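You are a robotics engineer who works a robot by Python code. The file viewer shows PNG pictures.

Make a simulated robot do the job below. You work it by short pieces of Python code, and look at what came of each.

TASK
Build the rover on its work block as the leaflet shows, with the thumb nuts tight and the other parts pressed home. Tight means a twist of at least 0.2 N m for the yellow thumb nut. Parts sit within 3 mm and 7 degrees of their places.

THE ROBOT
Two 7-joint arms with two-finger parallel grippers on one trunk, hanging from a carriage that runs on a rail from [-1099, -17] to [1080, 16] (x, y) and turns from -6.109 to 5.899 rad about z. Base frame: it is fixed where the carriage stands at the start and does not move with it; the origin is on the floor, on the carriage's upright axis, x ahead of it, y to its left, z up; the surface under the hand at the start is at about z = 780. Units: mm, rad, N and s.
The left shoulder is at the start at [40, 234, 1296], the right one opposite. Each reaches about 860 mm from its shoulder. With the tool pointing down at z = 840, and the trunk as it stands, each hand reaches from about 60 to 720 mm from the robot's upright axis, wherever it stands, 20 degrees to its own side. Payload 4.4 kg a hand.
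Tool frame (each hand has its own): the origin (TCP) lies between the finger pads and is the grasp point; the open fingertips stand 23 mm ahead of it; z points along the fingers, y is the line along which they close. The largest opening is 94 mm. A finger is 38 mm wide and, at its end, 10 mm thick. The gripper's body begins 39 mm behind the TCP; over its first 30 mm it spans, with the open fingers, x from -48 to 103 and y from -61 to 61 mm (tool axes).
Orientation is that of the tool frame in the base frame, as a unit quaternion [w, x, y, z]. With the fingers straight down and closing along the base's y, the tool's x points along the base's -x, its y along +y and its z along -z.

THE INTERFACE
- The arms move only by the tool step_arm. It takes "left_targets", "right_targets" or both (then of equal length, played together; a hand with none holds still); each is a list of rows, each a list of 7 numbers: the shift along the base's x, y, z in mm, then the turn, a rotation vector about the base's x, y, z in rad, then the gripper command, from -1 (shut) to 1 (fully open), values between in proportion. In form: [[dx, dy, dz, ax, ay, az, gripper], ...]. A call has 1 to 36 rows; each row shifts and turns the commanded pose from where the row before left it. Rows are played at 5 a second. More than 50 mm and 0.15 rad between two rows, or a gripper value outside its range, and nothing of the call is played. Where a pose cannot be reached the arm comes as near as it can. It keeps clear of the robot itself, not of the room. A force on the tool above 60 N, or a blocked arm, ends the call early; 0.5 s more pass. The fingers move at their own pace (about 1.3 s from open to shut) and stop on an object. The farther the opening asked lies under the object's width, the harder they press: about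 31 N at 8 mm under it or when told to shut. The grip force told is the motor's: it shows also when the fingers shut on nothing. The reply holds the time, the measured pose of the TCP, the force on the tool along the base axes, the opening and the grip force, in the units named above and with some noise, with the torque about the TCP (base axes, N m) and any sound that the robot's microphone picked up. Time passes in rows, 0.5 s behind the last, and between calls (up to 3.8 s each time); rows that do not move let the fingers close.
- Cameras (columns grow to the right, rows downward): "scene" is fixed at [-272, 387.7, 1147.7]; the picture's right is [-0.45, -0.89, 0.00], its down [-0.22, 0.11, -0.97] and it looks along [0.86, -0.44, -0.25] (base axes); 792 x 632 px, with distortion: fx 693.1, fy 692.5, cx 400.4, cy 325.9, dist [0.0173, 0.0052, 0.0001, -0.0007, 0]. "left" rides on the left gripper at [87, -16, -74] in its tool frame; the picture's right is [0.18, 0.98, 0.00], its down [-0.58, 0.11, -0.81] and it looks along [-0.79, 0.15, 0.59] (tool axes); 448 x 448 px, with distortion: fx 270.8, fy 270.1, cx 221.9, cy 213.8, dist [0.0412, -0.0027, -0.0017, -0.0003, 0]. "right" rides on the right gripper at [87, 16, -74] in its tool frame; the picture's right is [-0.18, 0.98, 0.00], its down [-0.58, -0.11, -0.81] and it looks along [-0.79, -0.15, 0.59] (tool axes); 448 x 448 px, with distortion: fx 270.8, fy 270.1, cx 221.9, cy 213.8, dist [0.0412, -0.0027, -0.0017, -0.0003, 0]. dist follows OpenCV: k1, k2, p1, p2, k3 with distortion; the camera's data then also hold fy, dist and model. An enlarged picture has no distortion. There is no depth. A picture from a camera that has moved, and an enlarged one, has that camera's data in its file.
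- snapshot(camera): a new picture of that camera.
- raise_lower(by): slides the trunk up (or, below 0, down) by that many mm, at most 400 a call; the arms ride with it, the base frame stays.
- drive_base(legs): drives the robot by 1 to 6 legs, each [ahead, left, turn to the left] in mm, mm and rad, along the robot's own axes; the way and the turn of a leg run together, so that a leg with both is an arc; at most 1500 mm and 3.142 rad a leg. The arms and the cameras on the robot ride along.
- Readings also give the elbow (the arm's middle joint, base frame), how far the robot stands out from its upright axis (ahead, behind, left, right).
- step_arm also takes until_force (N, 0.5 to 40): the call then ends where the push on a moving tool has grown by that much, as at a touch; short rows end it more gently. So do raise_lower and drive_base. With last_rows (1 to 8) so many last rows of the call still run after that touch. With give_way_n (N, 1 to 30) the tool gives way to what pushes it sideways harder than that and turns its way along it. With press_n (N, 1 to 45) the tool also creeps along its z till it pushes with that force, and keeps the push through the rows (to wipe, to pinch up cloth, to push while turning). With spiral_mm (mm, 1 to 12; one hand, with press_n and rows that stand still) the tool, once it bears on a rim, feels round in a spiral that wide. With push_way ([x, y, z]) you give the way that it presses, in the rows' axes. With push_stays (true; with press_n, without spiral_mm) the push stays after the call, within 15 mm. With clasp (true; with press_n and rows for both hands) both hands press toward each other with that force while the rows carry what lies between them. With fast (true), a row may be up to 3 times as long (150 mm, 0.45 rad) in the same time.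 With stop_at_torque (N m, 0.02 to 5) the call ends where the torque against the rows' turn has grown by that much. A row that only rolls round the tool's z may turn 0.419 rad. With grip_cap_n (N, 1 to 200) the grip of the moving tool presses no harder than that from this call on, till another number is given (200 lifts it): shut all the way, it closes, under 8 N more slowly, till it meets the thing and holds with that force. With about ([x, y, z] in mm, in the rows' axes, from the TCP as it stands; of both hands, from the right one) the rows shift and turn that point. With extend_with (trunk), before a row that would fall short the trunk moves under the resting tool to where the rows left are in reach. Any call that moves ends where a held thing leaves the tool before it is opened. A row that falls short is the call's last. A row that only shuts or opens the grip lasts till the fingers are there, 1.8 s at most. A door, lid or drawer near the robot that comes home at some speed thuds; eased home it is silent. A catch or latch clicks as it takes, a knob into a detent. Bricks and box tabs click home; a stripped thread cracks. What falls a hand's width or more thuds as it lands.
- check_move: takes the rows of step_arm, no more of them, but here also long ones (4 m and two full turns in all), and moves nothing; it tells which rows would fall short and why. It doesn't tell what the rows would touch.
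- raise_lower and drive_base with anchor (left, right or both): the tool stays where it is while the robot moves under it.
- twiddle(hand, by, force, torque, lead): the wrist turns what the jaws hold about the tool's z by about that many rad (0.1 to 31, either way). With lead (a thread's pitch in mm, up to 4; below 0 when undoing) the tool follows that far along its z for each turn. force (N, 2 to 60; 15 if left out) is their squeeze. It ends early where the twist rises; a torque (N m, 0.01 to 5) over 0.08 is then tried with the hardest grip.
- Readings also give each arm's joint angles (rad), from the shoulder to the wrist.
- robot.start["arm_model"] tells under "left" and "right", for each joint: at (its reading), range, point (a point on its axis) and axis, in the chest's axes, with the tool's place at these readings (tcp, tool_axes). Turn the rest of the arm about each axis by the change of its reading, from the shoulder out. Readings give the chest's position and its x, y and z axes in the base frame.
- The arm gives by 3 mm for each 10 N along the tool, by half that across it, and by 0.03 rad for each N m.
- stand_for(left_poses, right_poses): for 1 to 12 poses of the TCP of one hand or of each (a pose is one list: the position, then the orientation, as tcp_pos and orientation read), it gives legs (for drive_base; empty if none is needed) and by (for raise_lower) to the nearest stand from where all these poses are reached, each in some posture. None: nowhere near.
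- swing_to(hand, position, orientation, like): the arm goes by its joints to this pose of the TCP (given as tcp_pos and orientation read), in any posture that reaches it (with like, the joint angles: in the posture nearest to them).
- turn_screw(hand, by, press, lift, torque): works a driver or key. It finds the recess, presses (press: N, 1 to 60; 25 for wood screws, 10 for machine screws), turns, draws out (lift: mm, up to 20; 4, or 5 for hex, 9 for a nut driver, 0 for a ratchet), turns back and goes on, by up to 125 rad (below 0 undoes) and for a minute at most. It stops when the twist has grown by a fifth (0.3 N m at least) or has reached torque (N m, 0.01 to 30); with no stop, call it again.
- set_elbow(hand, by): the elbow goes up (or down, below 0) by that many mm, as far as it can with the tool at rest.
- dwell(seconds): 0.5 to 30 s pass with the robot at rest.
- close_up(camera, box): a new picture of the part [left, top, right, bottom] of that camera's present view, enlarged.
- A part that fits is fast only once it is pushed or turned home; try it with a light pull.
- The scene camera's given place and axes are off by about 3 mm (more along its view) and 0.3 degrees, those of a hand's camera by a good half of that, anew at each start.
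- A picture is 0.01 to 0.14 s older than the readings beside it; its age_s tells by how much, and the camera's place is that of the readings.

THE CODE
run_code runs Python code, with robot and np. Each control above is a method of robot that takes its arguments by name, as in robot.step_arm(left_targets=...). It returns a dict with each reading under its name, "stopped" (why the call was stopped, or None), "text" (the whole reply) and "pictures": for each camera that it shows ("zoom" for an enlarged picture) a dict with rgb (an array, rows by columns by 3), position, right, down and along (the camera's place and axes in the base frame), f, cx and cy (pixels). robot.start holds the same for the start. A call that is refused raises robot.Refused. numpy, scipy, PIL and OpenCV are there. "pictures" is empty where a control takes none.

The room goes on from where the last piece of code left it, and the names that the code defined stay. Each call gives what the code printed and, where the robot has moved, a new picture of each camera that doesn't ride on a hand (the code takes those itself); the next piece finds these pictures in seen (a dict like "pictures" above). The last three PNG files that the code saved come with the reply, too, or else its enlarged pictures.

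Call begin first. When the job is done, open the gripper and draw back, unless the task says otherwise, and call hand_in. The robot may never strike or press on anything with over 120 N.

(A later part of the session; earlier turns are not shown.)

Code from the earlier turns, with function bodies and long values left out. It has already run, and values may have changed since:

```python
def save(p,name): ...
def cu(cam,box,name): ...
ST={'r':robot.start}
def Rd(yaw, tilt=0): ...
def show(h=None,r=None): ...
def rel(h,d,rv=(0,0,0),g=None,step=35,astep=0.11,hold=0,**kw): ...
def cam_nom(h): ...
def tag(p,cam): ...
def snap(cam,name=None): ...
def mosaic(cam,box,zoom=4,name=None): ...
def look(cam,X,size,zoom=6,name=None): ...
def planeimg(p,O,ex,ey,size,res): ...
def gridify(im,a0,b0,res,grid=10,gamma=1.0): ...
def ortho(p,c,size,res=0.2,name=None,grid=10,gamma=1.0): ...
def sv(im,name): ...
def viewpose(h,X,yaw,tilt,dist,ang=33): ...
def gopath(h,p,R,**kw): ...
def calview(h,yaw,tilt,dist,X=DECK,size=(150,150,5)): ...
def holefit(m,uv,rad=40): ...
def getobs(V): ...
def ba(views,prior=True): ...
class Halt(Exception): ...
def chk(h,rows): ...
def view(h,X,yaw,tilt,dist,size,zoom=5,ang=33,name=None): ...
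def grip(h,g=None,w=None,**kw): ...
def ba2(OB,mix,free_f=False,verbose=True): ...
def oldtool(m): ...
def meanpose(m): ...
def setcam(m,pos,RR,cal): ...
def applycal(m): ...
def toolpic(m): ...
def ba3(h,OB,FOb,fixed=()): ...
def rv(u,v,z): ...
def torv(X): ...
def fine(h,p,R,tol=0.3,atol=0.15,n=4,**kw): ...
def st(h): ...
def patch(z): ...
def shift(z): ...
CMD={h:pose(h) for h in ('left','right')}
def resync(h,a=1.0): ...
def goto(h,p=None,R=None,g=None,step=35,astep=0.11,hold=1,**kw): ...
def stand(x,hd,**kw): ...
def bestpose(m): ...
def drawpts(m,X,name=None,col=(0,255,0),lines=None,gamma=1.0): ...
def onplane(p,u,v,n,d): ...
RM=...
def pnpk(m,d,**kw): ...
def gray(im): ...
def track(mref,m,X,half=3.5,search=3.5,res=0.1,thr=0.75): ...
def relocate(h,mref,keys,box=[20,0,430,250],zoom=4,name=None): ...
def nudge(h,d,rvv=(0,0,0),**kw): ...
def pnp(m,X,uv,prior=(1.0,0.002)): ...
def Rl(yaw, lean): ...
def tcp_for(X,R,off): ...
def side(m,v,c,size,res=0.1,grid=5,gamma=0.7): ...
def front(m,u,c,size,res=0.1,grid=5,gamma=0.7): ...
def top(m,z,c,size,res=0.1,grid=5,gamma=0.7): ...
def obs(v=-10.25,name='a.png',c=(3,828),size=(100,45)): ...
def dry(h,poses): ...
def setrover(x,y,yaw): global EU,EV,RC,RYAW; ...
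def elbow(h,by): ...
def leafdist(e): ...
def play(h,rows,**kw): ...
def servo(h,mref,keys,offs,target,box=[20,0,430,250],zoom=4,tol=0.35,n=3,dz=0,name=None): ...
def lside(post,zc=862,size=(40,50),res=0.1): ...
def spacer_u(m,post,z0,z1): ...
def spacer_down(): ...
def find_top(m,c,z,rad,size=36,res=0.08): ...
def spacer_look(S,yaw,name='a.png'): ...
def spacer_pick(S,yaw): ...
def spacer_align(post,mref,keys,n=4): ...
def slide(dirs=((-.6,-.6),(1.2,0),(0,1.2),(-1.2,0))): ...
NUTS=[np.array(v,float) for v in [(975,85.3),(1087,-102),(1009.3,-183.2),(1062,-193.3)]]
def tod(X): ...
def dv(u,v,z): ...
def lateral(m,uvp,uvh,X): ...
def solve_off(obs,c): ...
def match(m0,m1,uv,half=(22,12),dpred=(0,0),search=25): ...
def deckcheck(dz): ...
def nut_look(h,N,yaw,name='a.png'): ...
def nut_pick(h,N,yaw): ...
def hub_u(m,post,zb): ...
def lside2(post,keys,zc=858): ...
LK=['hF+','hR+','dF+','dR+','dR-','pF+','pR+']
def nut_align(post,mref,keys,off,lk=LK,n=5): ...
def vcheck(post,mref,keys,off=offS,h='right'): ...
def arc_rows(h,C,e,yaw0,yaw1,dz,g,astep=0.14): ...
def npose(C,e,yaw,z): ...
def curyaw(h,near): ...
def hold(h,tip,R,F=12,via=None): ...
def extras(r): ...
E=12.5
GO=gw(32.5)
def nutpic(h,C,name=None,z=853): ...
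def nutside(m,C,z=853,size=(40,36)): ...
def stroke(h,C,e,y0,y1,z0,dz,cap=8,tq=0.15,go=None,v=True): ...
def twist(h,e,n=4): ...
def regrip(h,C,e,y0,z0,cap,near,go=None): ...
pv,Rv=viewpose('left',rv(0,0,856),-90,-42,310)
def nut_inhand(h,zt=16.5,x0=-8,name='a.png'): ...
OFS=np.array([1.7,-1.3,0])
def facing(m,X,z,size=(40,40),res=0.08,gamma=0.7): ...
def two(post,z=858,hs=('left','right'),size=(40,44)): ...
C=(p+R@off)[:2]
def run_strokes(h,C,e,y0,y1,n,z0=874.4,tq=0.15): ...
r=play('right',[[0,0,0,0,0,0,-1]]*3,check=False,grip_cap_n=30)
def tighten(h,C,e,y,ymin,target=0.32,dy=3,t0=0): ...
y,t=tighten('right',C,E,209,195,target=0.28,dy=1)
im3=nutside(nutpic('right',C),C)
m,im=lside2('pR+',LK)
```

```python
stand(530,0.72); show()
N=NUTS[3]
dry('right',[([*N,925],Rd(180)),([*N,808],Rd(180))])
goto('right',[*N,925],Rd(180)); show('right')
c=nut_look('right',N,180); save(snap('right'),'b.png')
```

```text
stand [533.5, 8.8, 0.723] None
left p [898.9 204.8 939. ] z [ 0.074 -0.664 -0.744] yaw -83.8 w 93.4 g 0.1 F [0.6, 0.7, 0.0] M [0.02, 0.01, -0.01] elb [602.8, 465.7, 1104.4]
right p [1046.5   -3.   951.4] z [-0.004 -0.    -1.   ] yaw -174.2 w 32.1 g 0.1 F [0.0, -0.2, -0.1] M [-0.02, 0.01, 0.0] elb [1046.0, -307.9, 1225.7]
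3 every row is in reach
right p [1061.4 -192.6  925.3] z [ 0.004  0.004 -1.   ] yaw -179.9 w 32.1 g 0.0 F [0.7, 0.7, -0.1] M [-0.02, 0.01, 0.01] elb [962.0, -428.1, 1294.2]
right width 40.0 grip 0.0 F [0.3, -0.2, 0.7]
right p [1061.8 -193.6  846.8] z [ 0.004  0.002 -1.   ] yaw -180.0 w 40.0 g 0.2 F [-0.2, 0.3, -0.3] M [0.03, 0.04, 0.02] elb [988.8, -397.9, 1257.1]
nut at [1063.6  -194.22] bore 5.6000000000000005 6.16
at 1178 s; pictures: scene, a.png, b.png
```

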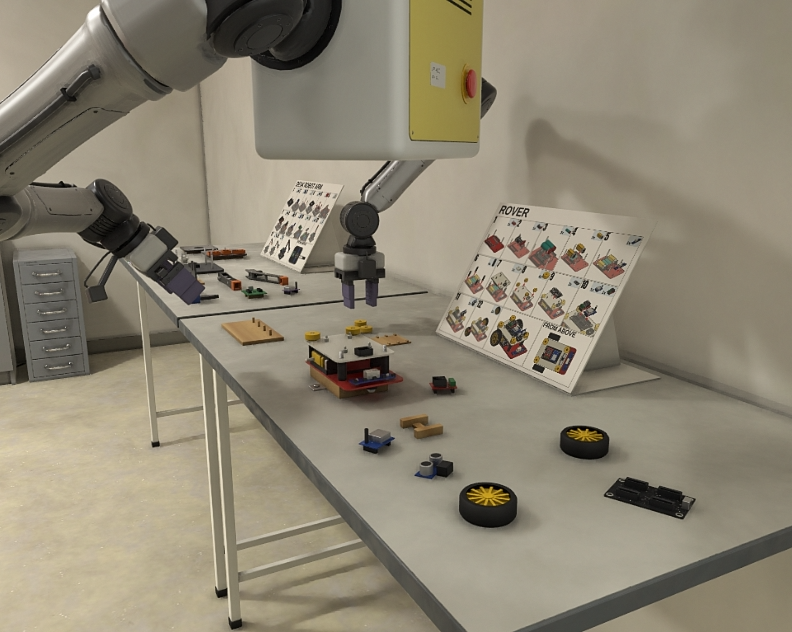

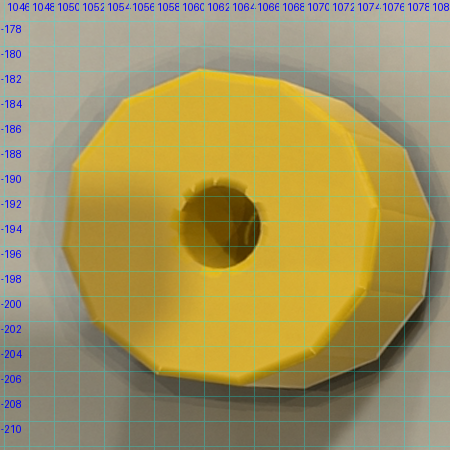

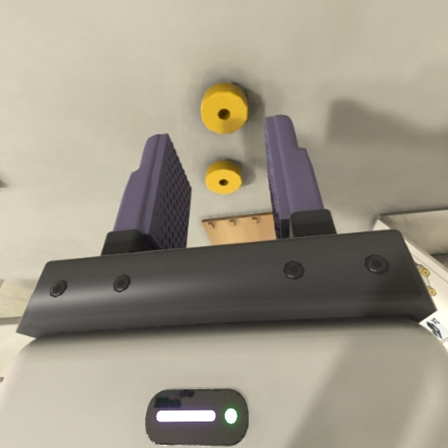

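```python
nut_pick('right',c+[10.7,0],180)
ih=nut_inhand('right',x0=-11,name='b.png')
goto('right',[1020,-40,945],Rd(120)); show('right')
stand(530,0.62)
goto('right',[980,-50,945],Rd(60)); show('right')
stand(280,0.62); goto('left',pv,Rv); show()
```

```text
right width 34.1 grip 0.0 F [-0.7, 0.1, 1.4]
right p [1074.5 -194.7  808.1] z [-0.004 -0.004 -1.   ] yaw -179.9 w 34.1 g 0.0 F [0.1, 0.2, 0.9] M [0.01, 0.0, 0.0] elb [1002.5, -382.1, 1230.1]
right width 24.9 grip 18.3 F [0.2, 0.6, 0.4]
in hand [-12.24  -0.12] bore 5.84 6.48
right p [1020.7  -39.   944.6] z [ 0.002 -0.001 -1.   ] yaw 119.8 w 24.9 g 17.5 F [-0.5, -0.1, 0.4] M [0.01, -0.04, 0.0] elb [1029.0, -342.4, 1233.1]
stand [526.8, 8.9, 0.614] None
right p [977.8 -48.1 944.9] z [-0.005 -0.003 -1.   ] yaw 60.0 w 24.9 g 17.7 F [0.5, 0.8, 0.0] M [0.02, 0.01, 0.02] elb [999.5, -360.0, 1204.6]
stand [283.3, 7.7, 0.61] None
left p [725.6 162.1 938.4] z [-0.001 -0.668 -0.744] yaw -90.1 w 93.4 g 0.1 F [0.0, -0.6, 0.8] M [-0.02, -0.03, 0.01] elb [436.5, 417.9, 1108.5]
right p [733.  -56.  944.5] z [-0.003 -0.002 -1.   ] yaw 59.7 w 24.9 g 18.0 F [-0.3, -0.1, -0.3] M [-0.04, 0.01, -0.03] elb [757.0, -369.1, 1200.9]
at 1196 s; pictures: scene, b.png
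```

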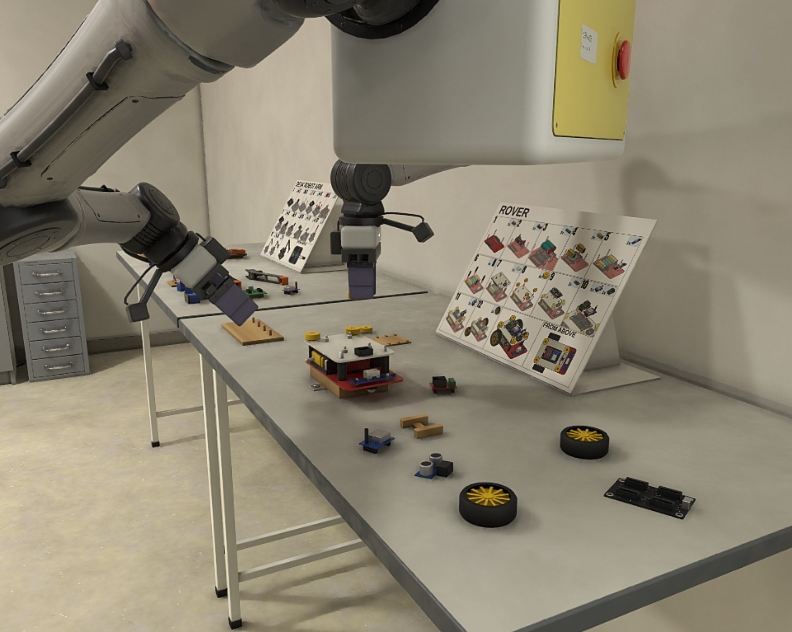

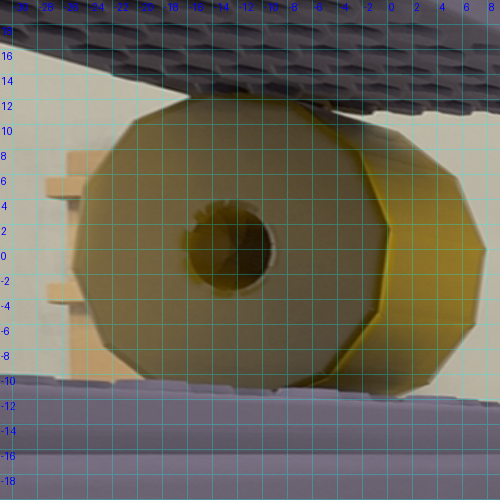

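```python
def three(post,z=858,hs=('left','right','scene'),size=(36,44)):
    X=RM[post]+OFS; ims=[]
    for h,zm in zip(hs,(6,4,6)):
        m=look(h,[X[0],X[1],z],(size[0],size[0],size[1]),zoom=zm); ims.append(facing(m,X,z,size))
    sv(np.hstack(ims),'a.png')
off=np.array([-12,0,28.3]); Rr=Rd(60); X=RM['pF-']+OFS+[1,0,0]
goto('right',tcp_for(X+[0,0,45],Rr,off),Rr); goto('right',tcp_for(X+[0,0,15],Rr,off),Rr,step=10); goto('right',tcp_for(X+[0,0,5],Rr,off),Rr,step=4); show('right')
three('pF-')
```

```text
right p [663.5 -72.  889.3] z [ 0.001  0.005 -1.   ] yaw 60.3 w 24.9 g 18.1 F [0.1, -0.6, 0.5] M [0.0, 0.0, -0.01] elb [740.5, -367.2, 1169.8]
left right axis in rover [-0.99  0.13  0.  ]
right right axis in rover [ 0.76 -0.65  0.  ]
scene right axis in rover [-0.44 -0.9   0.  ]
at 1199 s; pictures: scene, a.png
```

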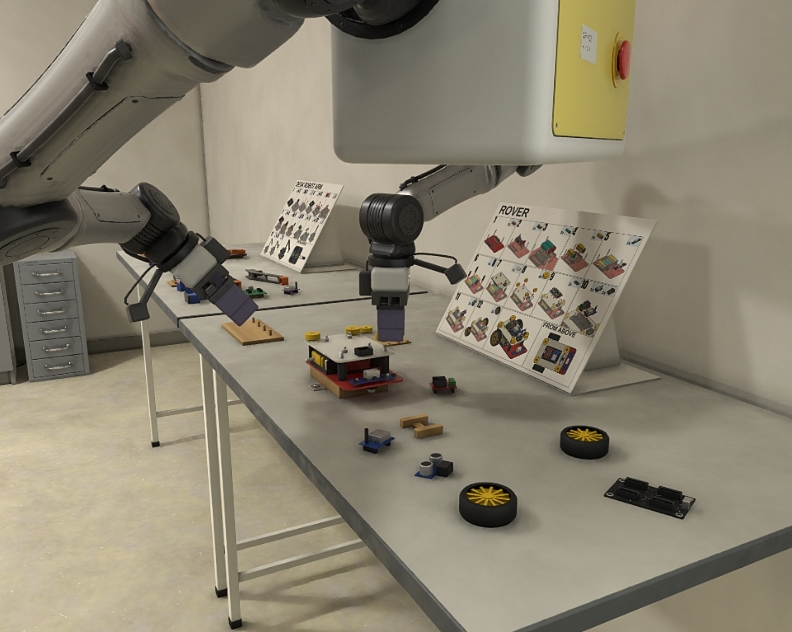

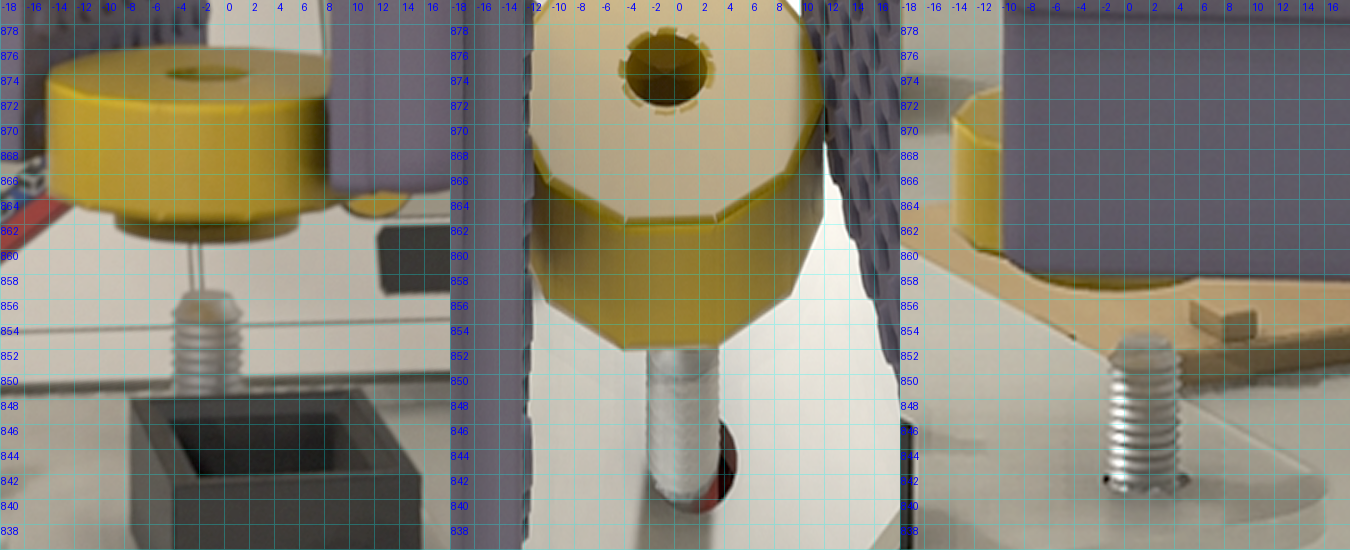

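```python
nudge('right',[-0.4,-2.6,-3]); show('right'); three('pF-')
```

```text
right p [663.3 -74.8 886.2] z [ 0.     0.007 -1.   ] yaw 60.3 w 24.9 g 17.9 F [0.2, -0.1, -0.8] M [0.02, -0.02, -0.01] elb [737.6, -369.0, 1168.9]
left right axis in rover [-0.99  0.13  0.  ]
right right axis in rover [ 0.78 -0.63  0.  ]
scene right axis in rover [-0.44 -0.9   0.  ]
at 1200 s; pictures: scene, a.png
```

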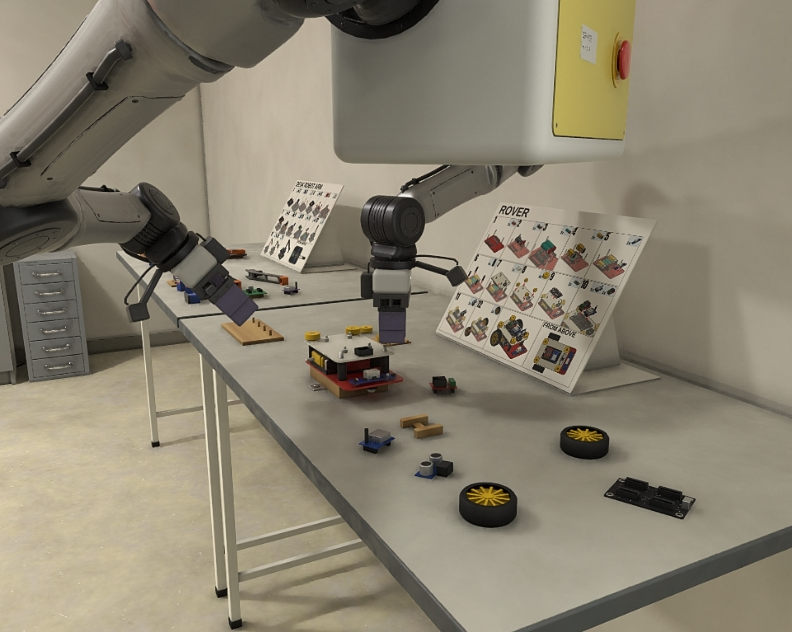

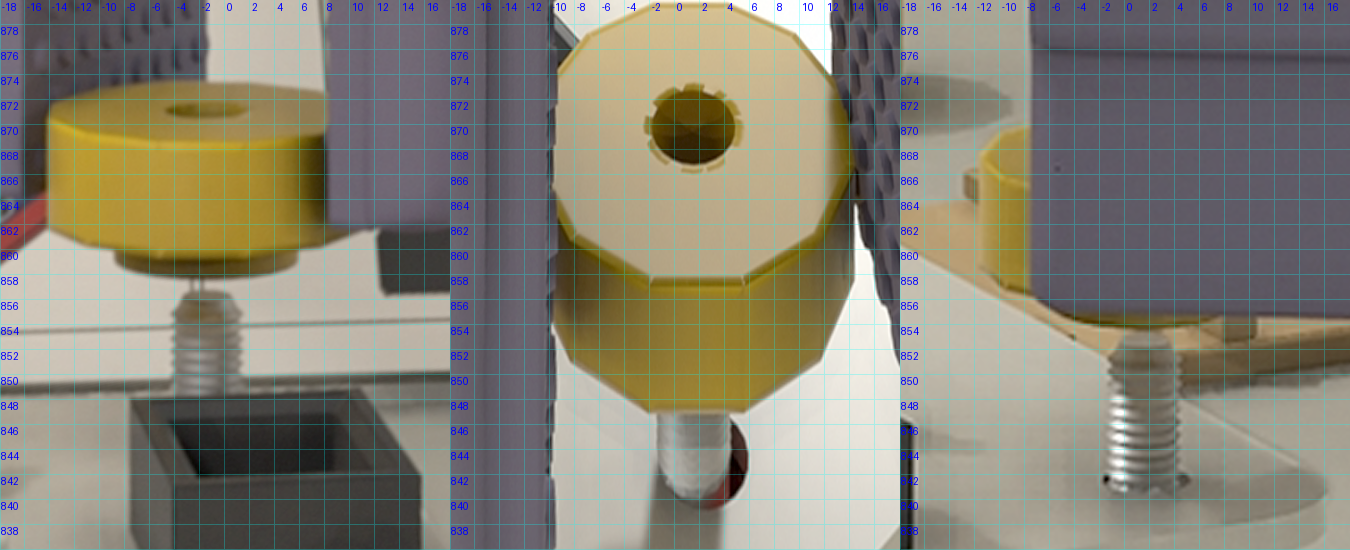

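```python
r=rel('right',[0,-0.2,-12],step=0.8,until_force=2); show('right'); three('pF-',z=854)
```

```text
STOPPED: stopped in row 16 (right hand): the force on the tool changed by as much as was asked; the commanded pose now lies on the row's line, as far along as 
right p [664.2 -75.7 875.2] z [ 0.001  0.005 -1.   ] yaw 60.3 w 24.9 g 17.8 F [-0.1, 0.3, -3.3] M [-0.01, -0.01, 0.04] elb [737.7, -368.5, 1164.1]
STOPPED: stopped in row 16 (right hand): the force on the tool changed by as much as was asked; the commanded pose now lies on the row's line, as far along as the tool got
left right axis in rover [-0.99  0.13  0.  ]
right right axis in rover [ 0.78 -0.62  0.  ]
scene right axis in rover [-0.44 -0.9   0.  ]
at 1203 s; pictures: scene, a.png
```

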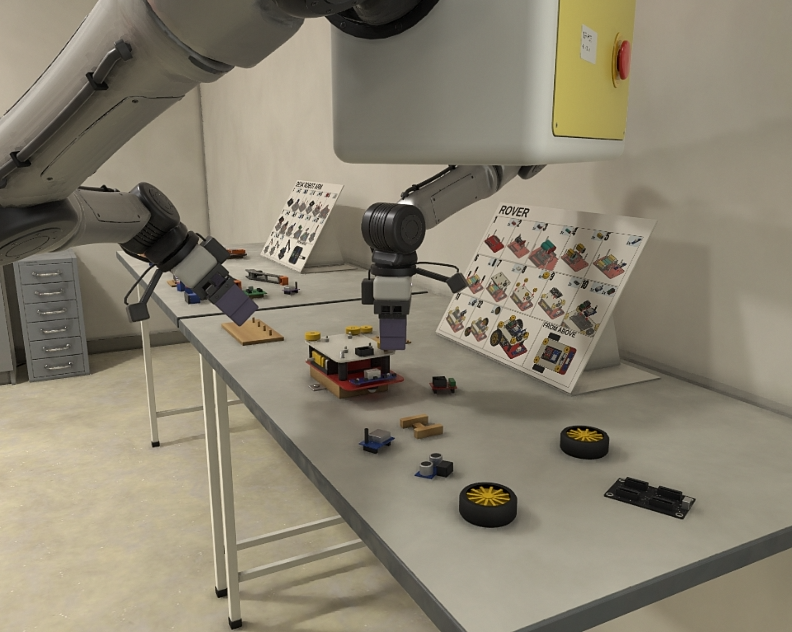

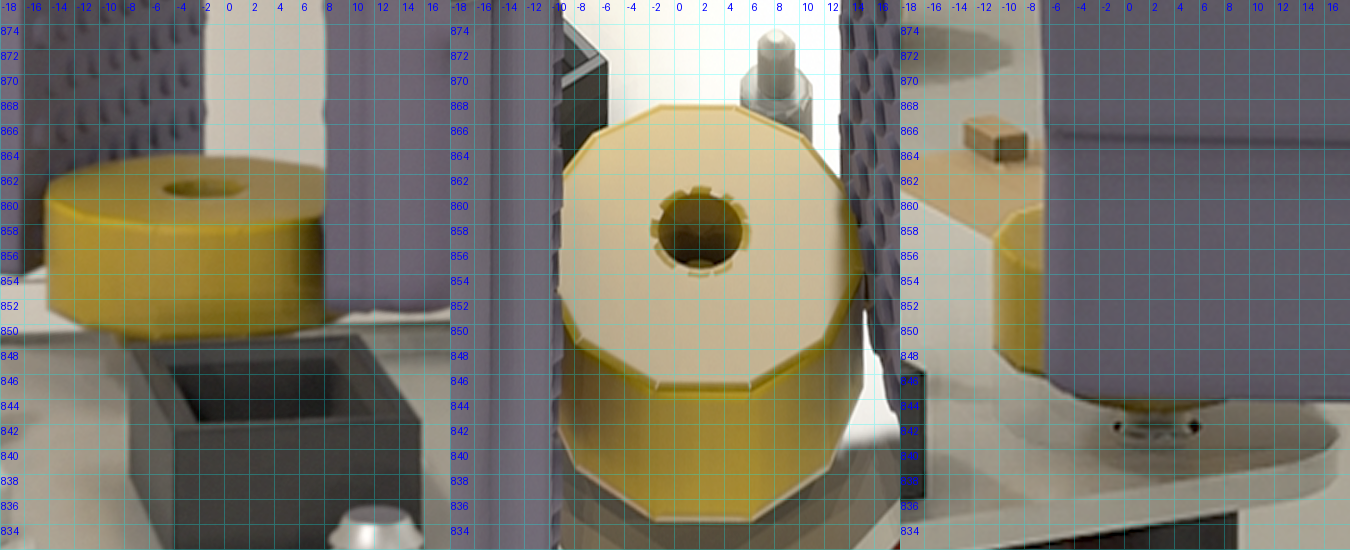

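```python
p,R=CMD['right']; C=(p+R@off)[:2]; print('C',C, torv([*C,0]))
play('right',[[0,0,0,0,0,0,GO]]*3,check=False)
Rh=Rd(-89.3,-25); print(Rh[:,2])
hold('left',rv(12,13,851),Rh,F=12,via=(np.array([735,90,940.]),Rd(-89.3,-30)))
dry('right',[npose(C,E,y,874.8) for y in (60,80,101,70,41)])
save(snap('left'),'a.png'); cu('scene',[260,220,460,400],'b.png')
```

```text
C [670.194 -65.126] [-55.604 -40.45    0.   ]
[ 0.005 -0.423 -0.906]
left width 0.0 grip 1.4 F [-0.1, 1.2, -0.8]
STOPPED: stopped in row 11 (left hand): the force on the tool changed by as much as was asked; the commanded pose now lies on the row's line, as far along as t
left p [736.9  -2.6 871.1] z [ 0.001 -0.421 -0.907] yaw -89.5 w 0.0 g 1.5 F [-4.1, 1.1, 13.3] M [0.13, 0.13, -0.02] elb [501.3, 276.0, 1107.8]
8 every row is in reach
at 1216 s; pictures: scene, a.png, b.png
```

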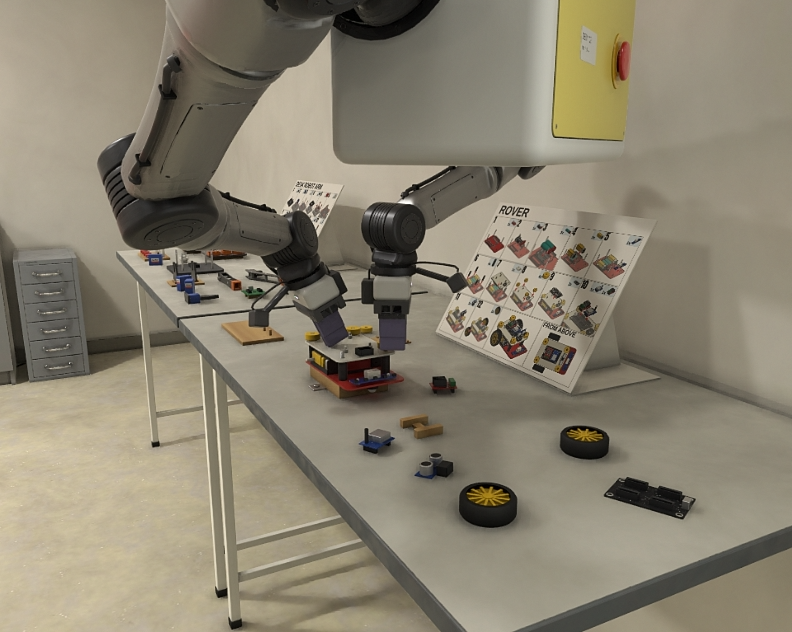

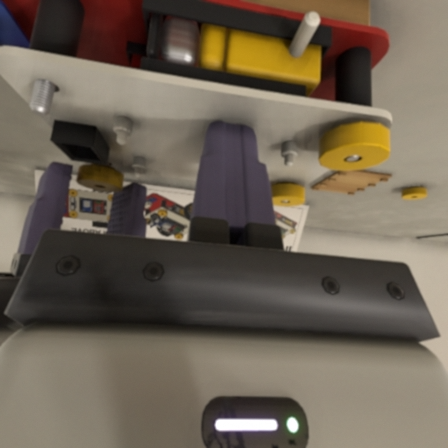

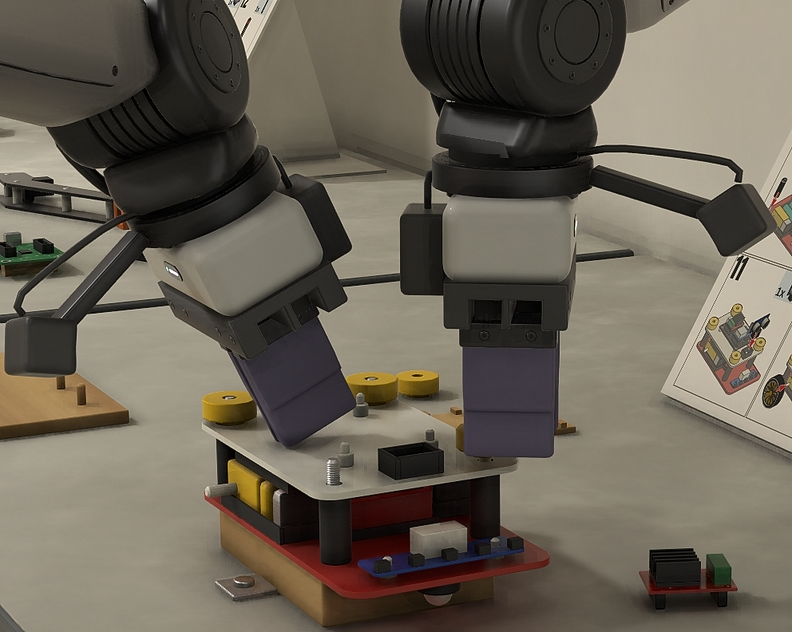

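```python
goto('right',*npose(C,E,60,875.0),step=3)
ih=nut_inhand('right',zt=875.0-859.6,x0=-12.5,name='b.png')
r=stroke('right',C,E,101,41,875.0,-0.7,cap=10,tq=0.15)
im0=nutside(nutpic('right',C),C)
run_strokes('right',C,E,101,41,5,z0=874.6)
im1=nutside(nutpic('right',C),C)
sv(np.hstack([im0,im1]),'a.png'); show()
```

```text
in hand [-10.46   0.64] bore 4.4 5.92
grip w 25.5 F [0.0, 0.4, 2.0] M [0.0, 0.02, 0.0] | end yaw 41.0 p [659.9 -74.1 876.6] w 25.5 F [0.8, 1.1, 2.5] M [0.03, -0.02, 0.05]
0 yaw 41.0 z 874.5 w 23.6 twist -0.037 [-1.2  0.2 -0.4]
1 yaw 41.0 z 874.3 w 23.6 twist 0.020 [-2.3 -2.   3.7]
2 yaw 40.9 z 873.9 w 25.0 twist -0.034 [ 1.8 -0.7 -0.2]
3 yaw 40.9 z 874.9 w 25.2 twist -0.005 [1.2 1.5 0.4]
4 yaw 41.0 z 875.0 w 23.8 twist -0.037 [ 1.5 -0.6  0. ]
left p [739.3  -2.6 873.4] z [ 0.003 -0.424 -0.906] yaw -89.6 w 0.0 g 1.3 F [-2.1, 0.1, 11.1] M [0.09, 0.03, 0.01] elb [500.0, 274.1, 1109.2]
right p [661.1 -73.4 875. ] z [-0.    -0.004 -1.   ] yaw 41.0 w 23.8 g 9.8 F [1.3, -0.4, -0.2] M [-0.03, 0.0, -0.06] elb [729.6, -369.0, 1153.7]
at 1260 s; pictures: scene, b.png, a.png
```

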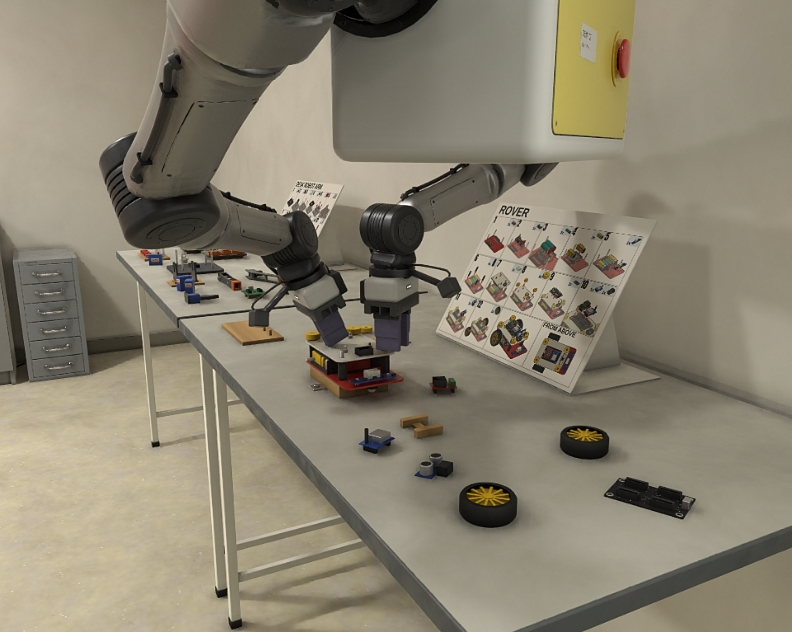

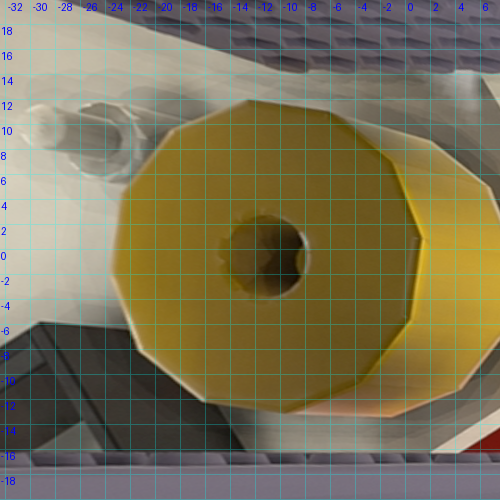

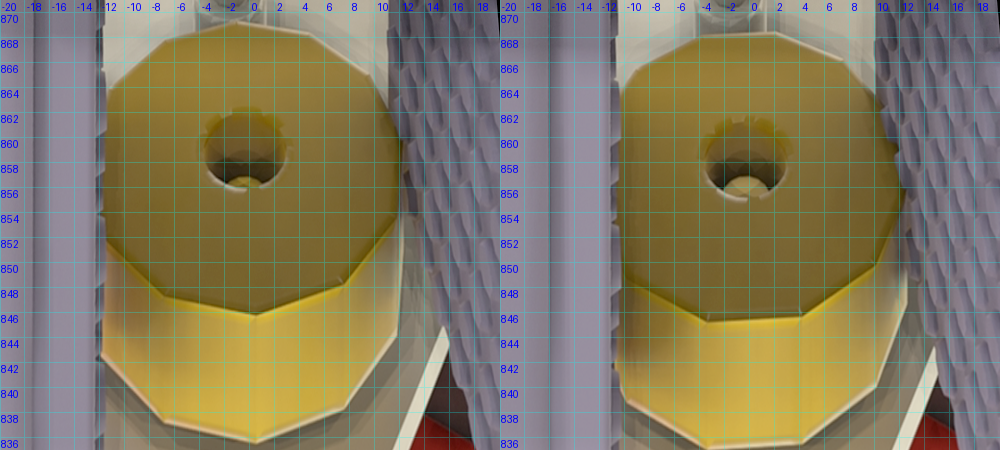

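```python
run_strokes('right',C,E,101,41,26,z0=874.4)
im2=nutside(nutpic('right',C),C)
sv(np.hstack([im1,im2]),'a.png'); show()
```

```text
0 yaw 41.0 z 874.1 w 23.5 twist -0.010 [ 1.8 -0.6  0. ]
1 yaw 41.0 z 874.4 w 23.4 twist -0.009 [-0.6 -2.2  2.8]
2 yaw 41.0 z 875.1 w 23.6 twist -0.005 [2.2 1.4 0.1]
3 yaw 40.9 z 875.7 w 23.8 twist -0.027 [ 1.  -0.4  0.1]
!! ELBOW [732.3, -372.3, 1150.1] 124
!! ELBOW [732.3, -372.3, 1150.1] 124
!! ELBOW [732.3, -372.3, 1150.1] 124
4 yaw 41.0 z 874.2 w 23.9 twist -0.018 [ 1.4 -1.2  0.3]
!! ELBOW [732.3, -372.3, 1150.1] 124
5 yaw 41.1 z 874.7 w 24.8 twist -0.020 [-1.4  0.4  0.8]
6 yaw 41.0 z 873.9 w 25.2 twist -0.035 [ 1.8 -0.  -0.4]
7 yaw 40.9 z 876.0 w 23.5 twist -0.025 [ 0.4 -0.2  0.6]
8 yaw 41.0 z 875.1 w 23.5 twist -0.020 [-0.8 -0.1 -0.2]
9 yaw 41.0 z 874.6 w 25.3 twist -0.048 [ 0.7 -0.7  0.2]
10 yaw 41.1 z 874.0 w 25.2 twist 0.021 [ 0.2 -3.7  2.8]
11 yaw 41.0 z 875.4 w 23.6 twist -0.013 [ 2.1  1.  -0.1]
12 yaw 41.0 z 873.8 w 23.6 twist 0.041 [-3.6 -1.1  0.2]
13 yaw 41.0 z 874.7 w 23.5 twist -0.038 [-0.4 -0.6  0.1]
14 yaw 41.0 z 875.4 w 24.9 twist -0.025 [ 0.2 -0.4 -0.3]
15 yaw 40.9 z 873.8 w 25.3 twist -0.033 [-1.8  0.3  0.4]
16 yaw 41.0 z 873.3 w 23.4 twist 0.008 [-2.   0.  -0.4]
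17 yaw 41.0 z 874.5 w 23.6 twist -0.016 [ 0.9 -0.6 -0.7]
18 yaw 41.1 z 876.5 w 23.7 twist 0.014 [-0.5  0.2  0.2]
19 yaw 41.0 z 875.1 w 23.7 twist 0.041 [-1.8 -0.1  3. ]
20 yaw 41.0 z 874.5 w 23.7 twist 0.076 [-1.4 -3.4 -0. ]
STOPPED: stopped in row 5 (right hand): the torque grew by the amount asked; the commanded pose is now the measured one
21 yaw 68.9 z 875.3 w 23.9 twist -0.009 [-1.4  0.8 -0.7]
left p [737.7  -2.6 871.1] z [ 0.007 -0.425 -0.905] yaw -89.5 w 0.0 g 1.4 F [1.5, -0.9, 10.8] M [0.07, -0.05, 0.03] elb [501.6, 276.0, 1101.3]
right p [666.2 -76.4 875.3] z [-0.002 -0.001 -1.   ] yaw 69.0 w 23.9 g 9.9 F [-1.0, 1.2, -0.5] M [0.01, 0.04, 0.0] elb [737.6, -366.4, 1164.7]
at 1430 s; pictures: scene, a.png
```

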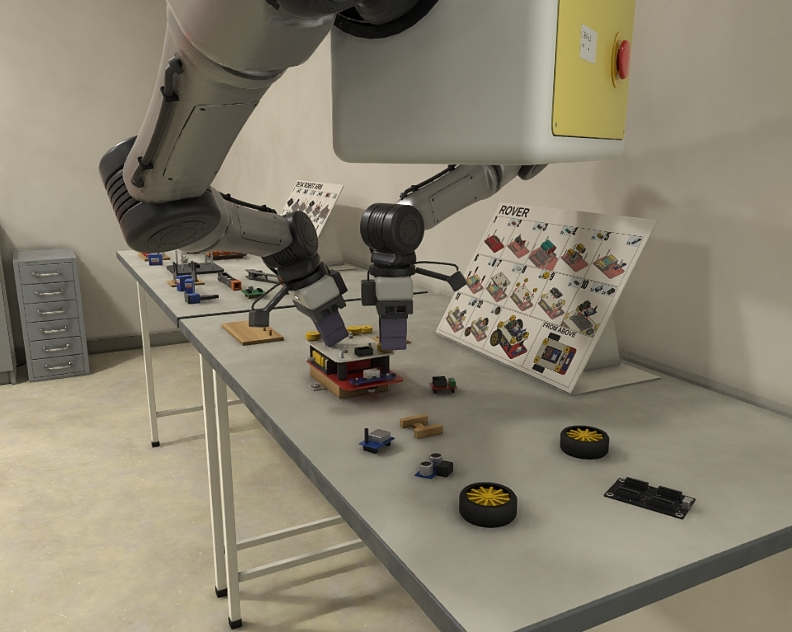

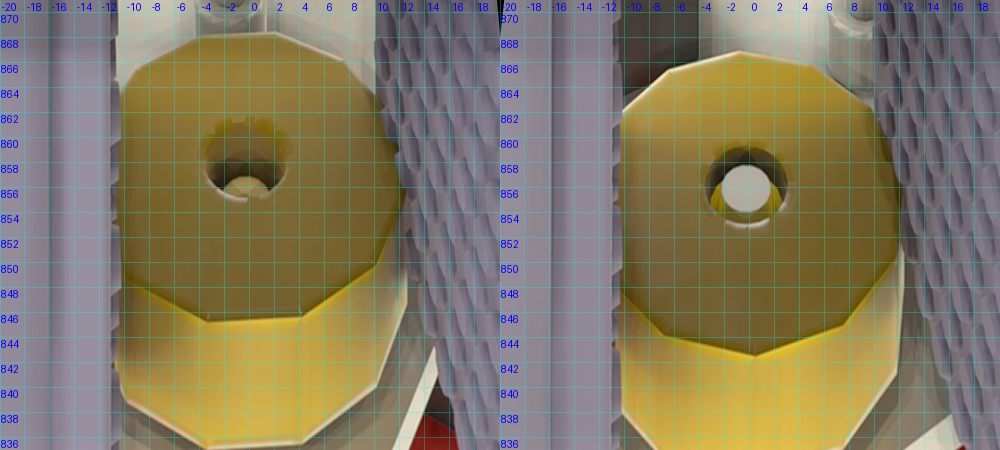

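```python
r=play('right',[[0,0,0,0,0,0,-1]]*3,check=False,grip_cap_n=30); print(r['right_width'],r['right_grip_force'])
y=curyaw('right',70)
y,t=tighten('right',C,E,y,41,target=0.30,dy=1.5)
for k in range(2):
    if t>=0.30: break
    regrip('right',C,E,y+45,874.4,30,60)
    y,t=tighten('right',C,E,y+45,41,target=0.30,dy=1.5)
show()
```

```text
23.1 29.2
67:0.06 66:0.07 64:0.07 63:0.08 61:0.07 60:0.11 58:0.12 57:0.10 55:0.08 54:0.06 52:0.10 51:0.09 49:0.12 48:0.10 46:0.05 45:0.09 43:0.13 42:0.08 F [ 0.1 -0.1 -1.1] w 23.1
free -0.002 [0.1 0.5 0.5] gripped w 23.3 g 31.4 twist 0.032 [ 0.7 -0.  -0. ]
85:0.06 84:0.05 82:0.05 81:0.08 79:0.08 78:0.15 76:0.14 75:0.13 73:0.12 72:0.11 70:0.13 69:0.13 67:0.11 66:0.10 64:0.08 63:0.11 61:0.08 60:0.11 58:0.06 57:0.13 55:0.13 54:0.11 52:0.10 51:0.10 49:0.09 48:0.12 46:0.08 45:0.12 43:0.11 42:0.10 F [-2.8  2.5  1.7] w 23.3
free -0.020 [0.5 0.2 0.6] gripped w 23.2 g 30.8 twist 0.010 [0.  0.3 0.2]
85:0.09 84:0.14 82:0.09 81:0.09 79:0.12 78:0.14 76:0.11 75:0.13 73:0.13 72:0.15 70:0.07 69:0.11 67:0.07 66:0.09 64:0.12 63:0.13 61:0.13 60:0.14 58:0.10 57:0.14 55:0.11 54:0.15 52:0.12 51:0.13 49:0.13 48:0.11 46:0.25 45:0.42 F [-1.7  2.1 -0. ] w 23.2
left p [738.4  -2.6 871. ] z [ 0.004 -0.425 -0.905] yaw -89.6 w 0.0 g 1.4 F [1.1, 0.0, 11.0] M [0.08, -0.03, -0.01] elb [496.0, 271.9, 1105.0]
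right p [661.7 -74.2 874.4] z [-0.004 -0.002 -1.   ] yaw 45.6 w 23.2 g 30.8 F [-1.4, 2.5, 0.5] M [0.0, 0.0, 0.44] elb [733.8, -371.6, 1155.3]
at 1508 s; pictures: scene
```

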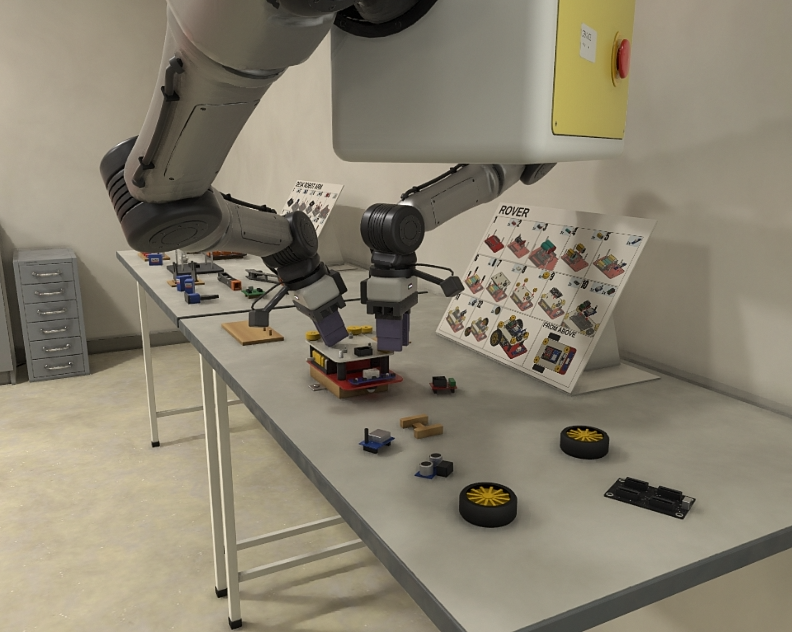

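```python
regrip('right',C,E,93.5,874.4,30,60)
y,t=tighten('right',C,E,93.5,80,target=0.28,dy=1)
assert t>0.28
play('right',[[0,0,0,0,0,0,GO]]*3,check=False)
rel('right',[0,0,30],step=10); goto('right',[740,-70,950],Rd(90))
resync('left'); rel('left',[0,0,8],step=2); rel('left',[0,20,55],step=20)
goto('left',pv,Rv); grip('left',g=1)
m,im=lside2('pF-',LK); sv(im,'b.png'); save(m,'c.png'); show()
```

```text
free -0.012 [ 0.1 -0.1  0.5] gripped w 23.0 g 30.8 twist 0.022 [-1.1 -0.5  0. ]
92:0.29 F [-0.8 -1.1  2.5] w 23.0
left width 94.1 grip 0.2 F [-0.2, -1.1, -0.5]
pnp shift [-3.25  0.57 -0.45] [-0.05 -0.04 -0.05] res [0.24 0.11 0.25 0.35]
tool in rover [ -4.54 184.54 939.59] rot [-91.12 -41.86   1.21] cmd [ -1.26 183.63 940.7 ]
left p [721.7 159.7 940.9] z [ 0.008 -0.666 -0.746] yaw -89.8 w 94.1 g 0.2 F [-0.2, -1.1, -0.5] M [0.01, 0.01, -0.01] elb [434.6, 421.1, 1103.9]
right p [740.7 -69.1 949.1] z [ 0.004 -0.001 -1.   ] yaw 89.8 w 32.2 g 0.0 F [0.4, 0.3, 0.0] M [-0.04, -0.02, 0.01] elb [746.1, -380.9, 1212.5]
at 1526 s; pictures: scene, b.png, c.png
```

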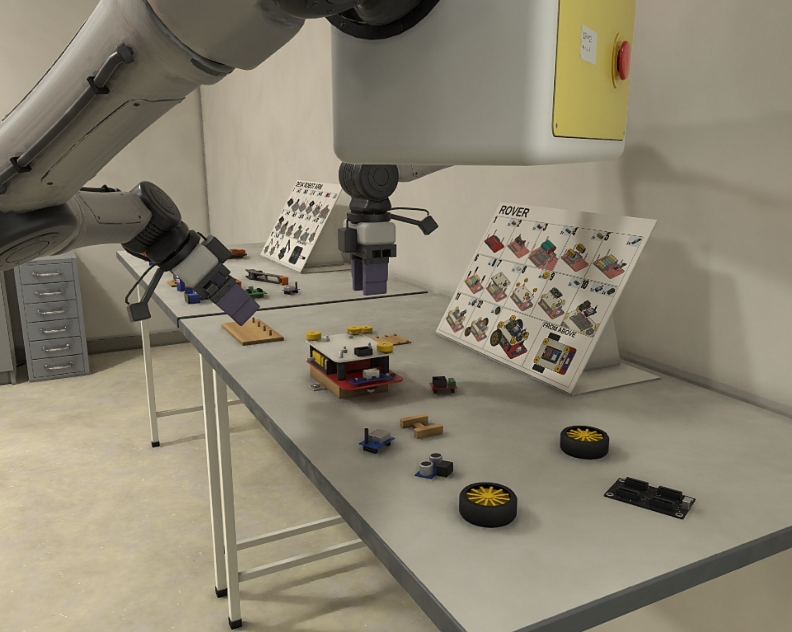

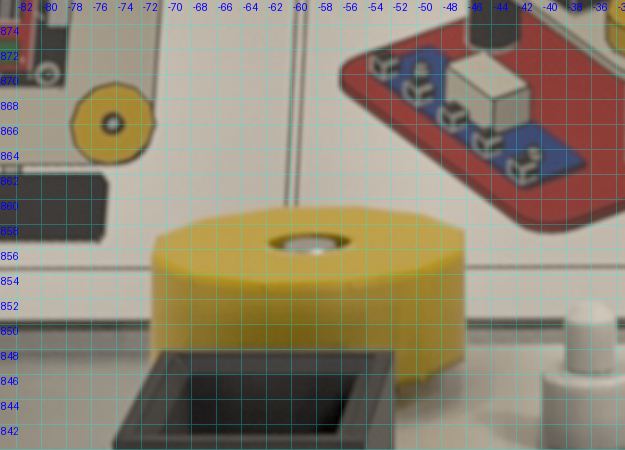

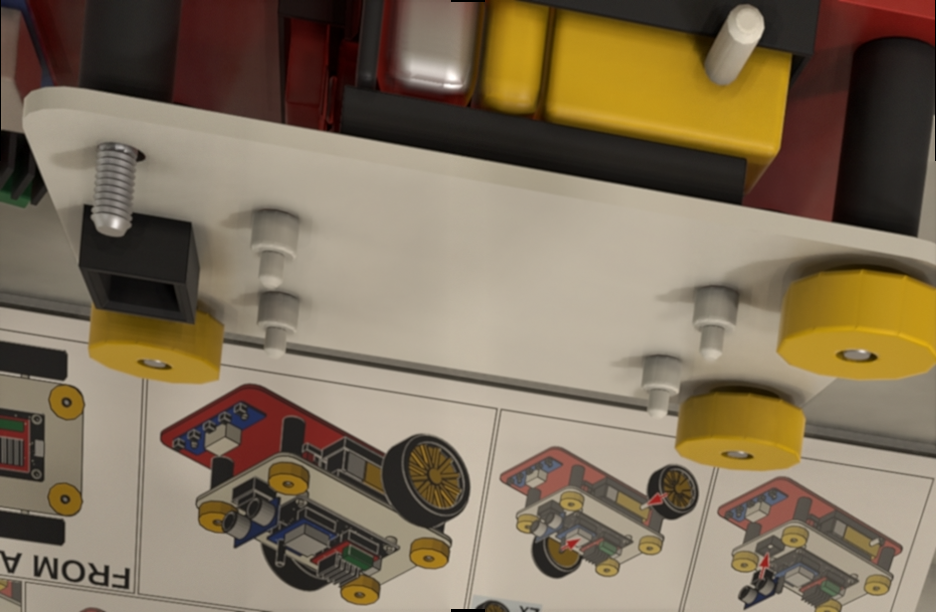

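```python
goto('right',[790,-50,950],Rd(180))
stand(500,0.74); show()
N=NUTS[2]
dry('right',[([*N,925],Rd(180)),([*N,808],Rd(180))])
goto('right',[*N,925],Rd(180)); show('right')
c=nut_look('right',N,180)
assert np.linalg.norm(c-N)<4
nut_pick('right',c+[10.7,0],180)
ih=nut_inhand('right',x0=-11,name='b.png')
```

```text
stand [501.3, 10.9, 0.743] None
left p [914.1 220.6 940.5] z [ 0.095 -0.663 -0.743] yaw -82.2 w 94.1 g 0.0 F [0.1, -0.1, 0.0] M [0.0, 0.01, -0.01] elb [592.2, 440.1, 1104.4]
right p [1008.2   21.5  949.2] z [ 0.    -0.004 -1.   ] yaw -172.8 w 32.2 g 0.1 F [0.5, 0.6, 0.8] M [0.01, 0.04, 0.0] elb [1024.4, -285.0, 1218.6]
3 every row is in reach
right p [1010.  -183.4  927.1] z [-0.002  0.002 -1.   ] yaw 180.0 w 32.2 g 0.1 F [0.3, -0.1, -0.2] M [0.02, 0.01, 0.01] elb [934.3, -423.1, 1303.2]
right width 40.4 grip 0.2 F [-0.1, -0.4, 0.2]
right p [1008.7 -183.   850.1] z [-0.002  0.002 -1.   ] yaw 180.0 w 40.4 g 0.2 F [-0.2, -0.2, 0.0] M [-0.01, 0.0, 0.01] elb [962.1, -392.0, 1257.5]
nut at [1010.14 -183.84] bore 6.0 6.24
right width 34.1 grip 0.1 F [0.8, 0.7, -0.7]
right p [1020.8 -182.1  808.6] z [-0.002 -0.    -1.   ] yaw -180.0 w 34.1 g 0.1 F [0.5, -0.4, -0.5] M [0.02, 0.04, -0.02] elb [973.1, -373.8, 1233.9]
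right width 24.7 grip 17.7 F [0.3, -0.4, 0.4]
in hand [-10.   0.] bore 6.32 6.5600000000000005
at 1544 s; pictures: scene, a.png, b.png
```

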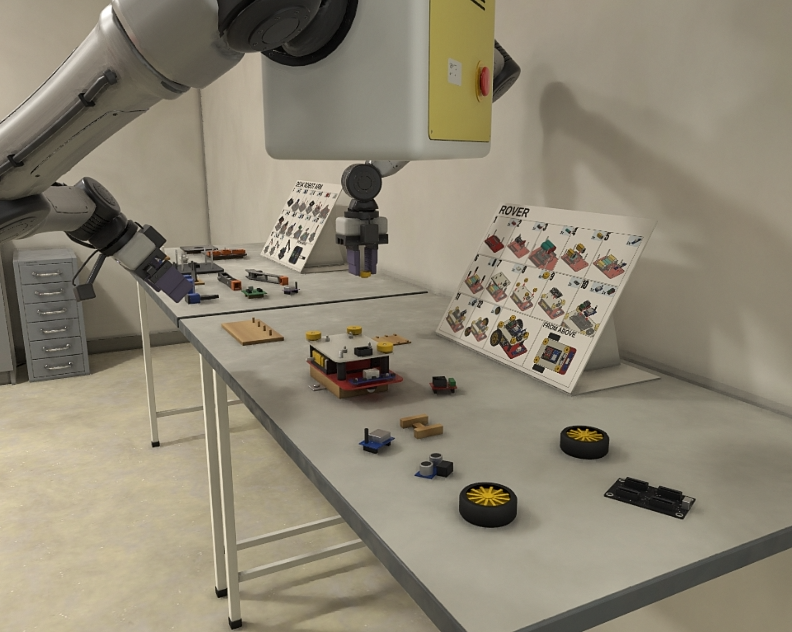

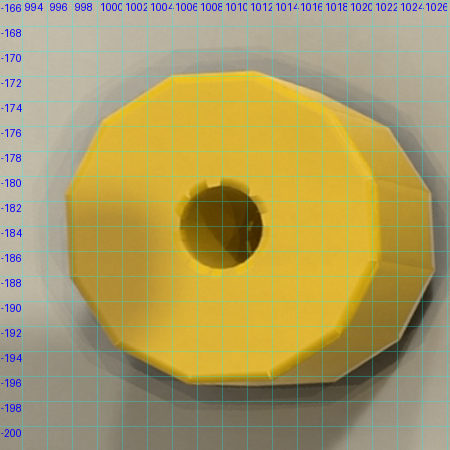

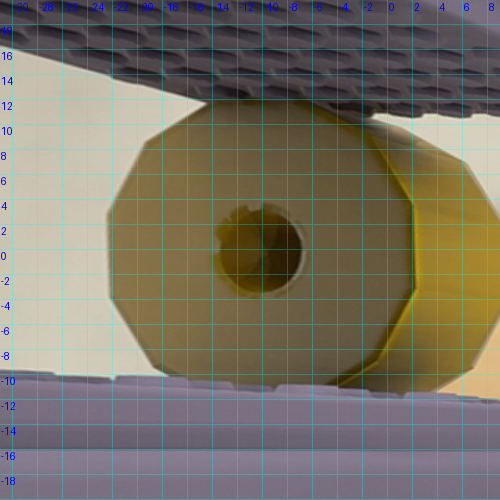

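```python
off=np.array([-10.2,0,28.6])
goto('right',[1000,-40,945],Rd(100)); stand(500,0.62)
goto('right',[950,-40,945],Rd(20)); goto('right',[920,-30,945],Rd(-50)); show('right')
stand(283,0.62); goto('left',pv+[0,15,-3],Rv); show()
Rr=Rd(-50); X=RM['pF+']+[3,-3,0]
goto('right',tcp_for(X+[0,0,45],Rr,off),Rr); goto('right',tcp_for(X+[0,0,15],Rr,off),Rr,step=10); goto('right',tcp_for(X+[0,0,5],Rr,off),Rr,step=4); show('right')
OFS=np.array([3,-3,0.]); three('pF+')
```

```text
stand [499.3, 8.2, 0.626] None
right p [920.4 -30.5 945.4] z [-0.003 -0.001 -1.   ] yaw -50.2 w 24.7 g 18.5 F [-0.3, 0.2, -0.7] M [0.02, 0.0, 0.01] elb [966.9, -346.3, 1170.9]
stand [284.8, 5.3, 0.624] None
left p [724.1 175.6 935.4] z [ 0.001 -0.668 -0.744] yaw -90.2 w 94.1 g 0.1 F [-0.4, -1.2, 0.9] M [0.0, -0.02, 0.0] elb [426.3, 422.2, 1106.1]
right p [707.5 -33.1 945. ] z [ 0.001  0.002 -1.   ] yaw -50.1 w 24.7 g 17.9 F [0.2, -0.9, 0.2] M [0.02, -0.02, 0.02] elb [754.1, -349.4, 1175.7]
right p [664.   16.2 890.1] z [ 0.  0. -1.] yaw -50.1 w 24.7 g 18.4 F [-0.2, 0.7, 0.3] M [-0.02, 0.0, -0.03] elb [752.9, -293.4, 1111.7]
left right axis in rover [-0.99  0.14  0.  ]
right right axis in rover [-0.87 -0.49  0.  ]
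scene right axis in rover [-0.38 -0.92  0.  ]
at 1560 s; pictures: scene, a.png
```

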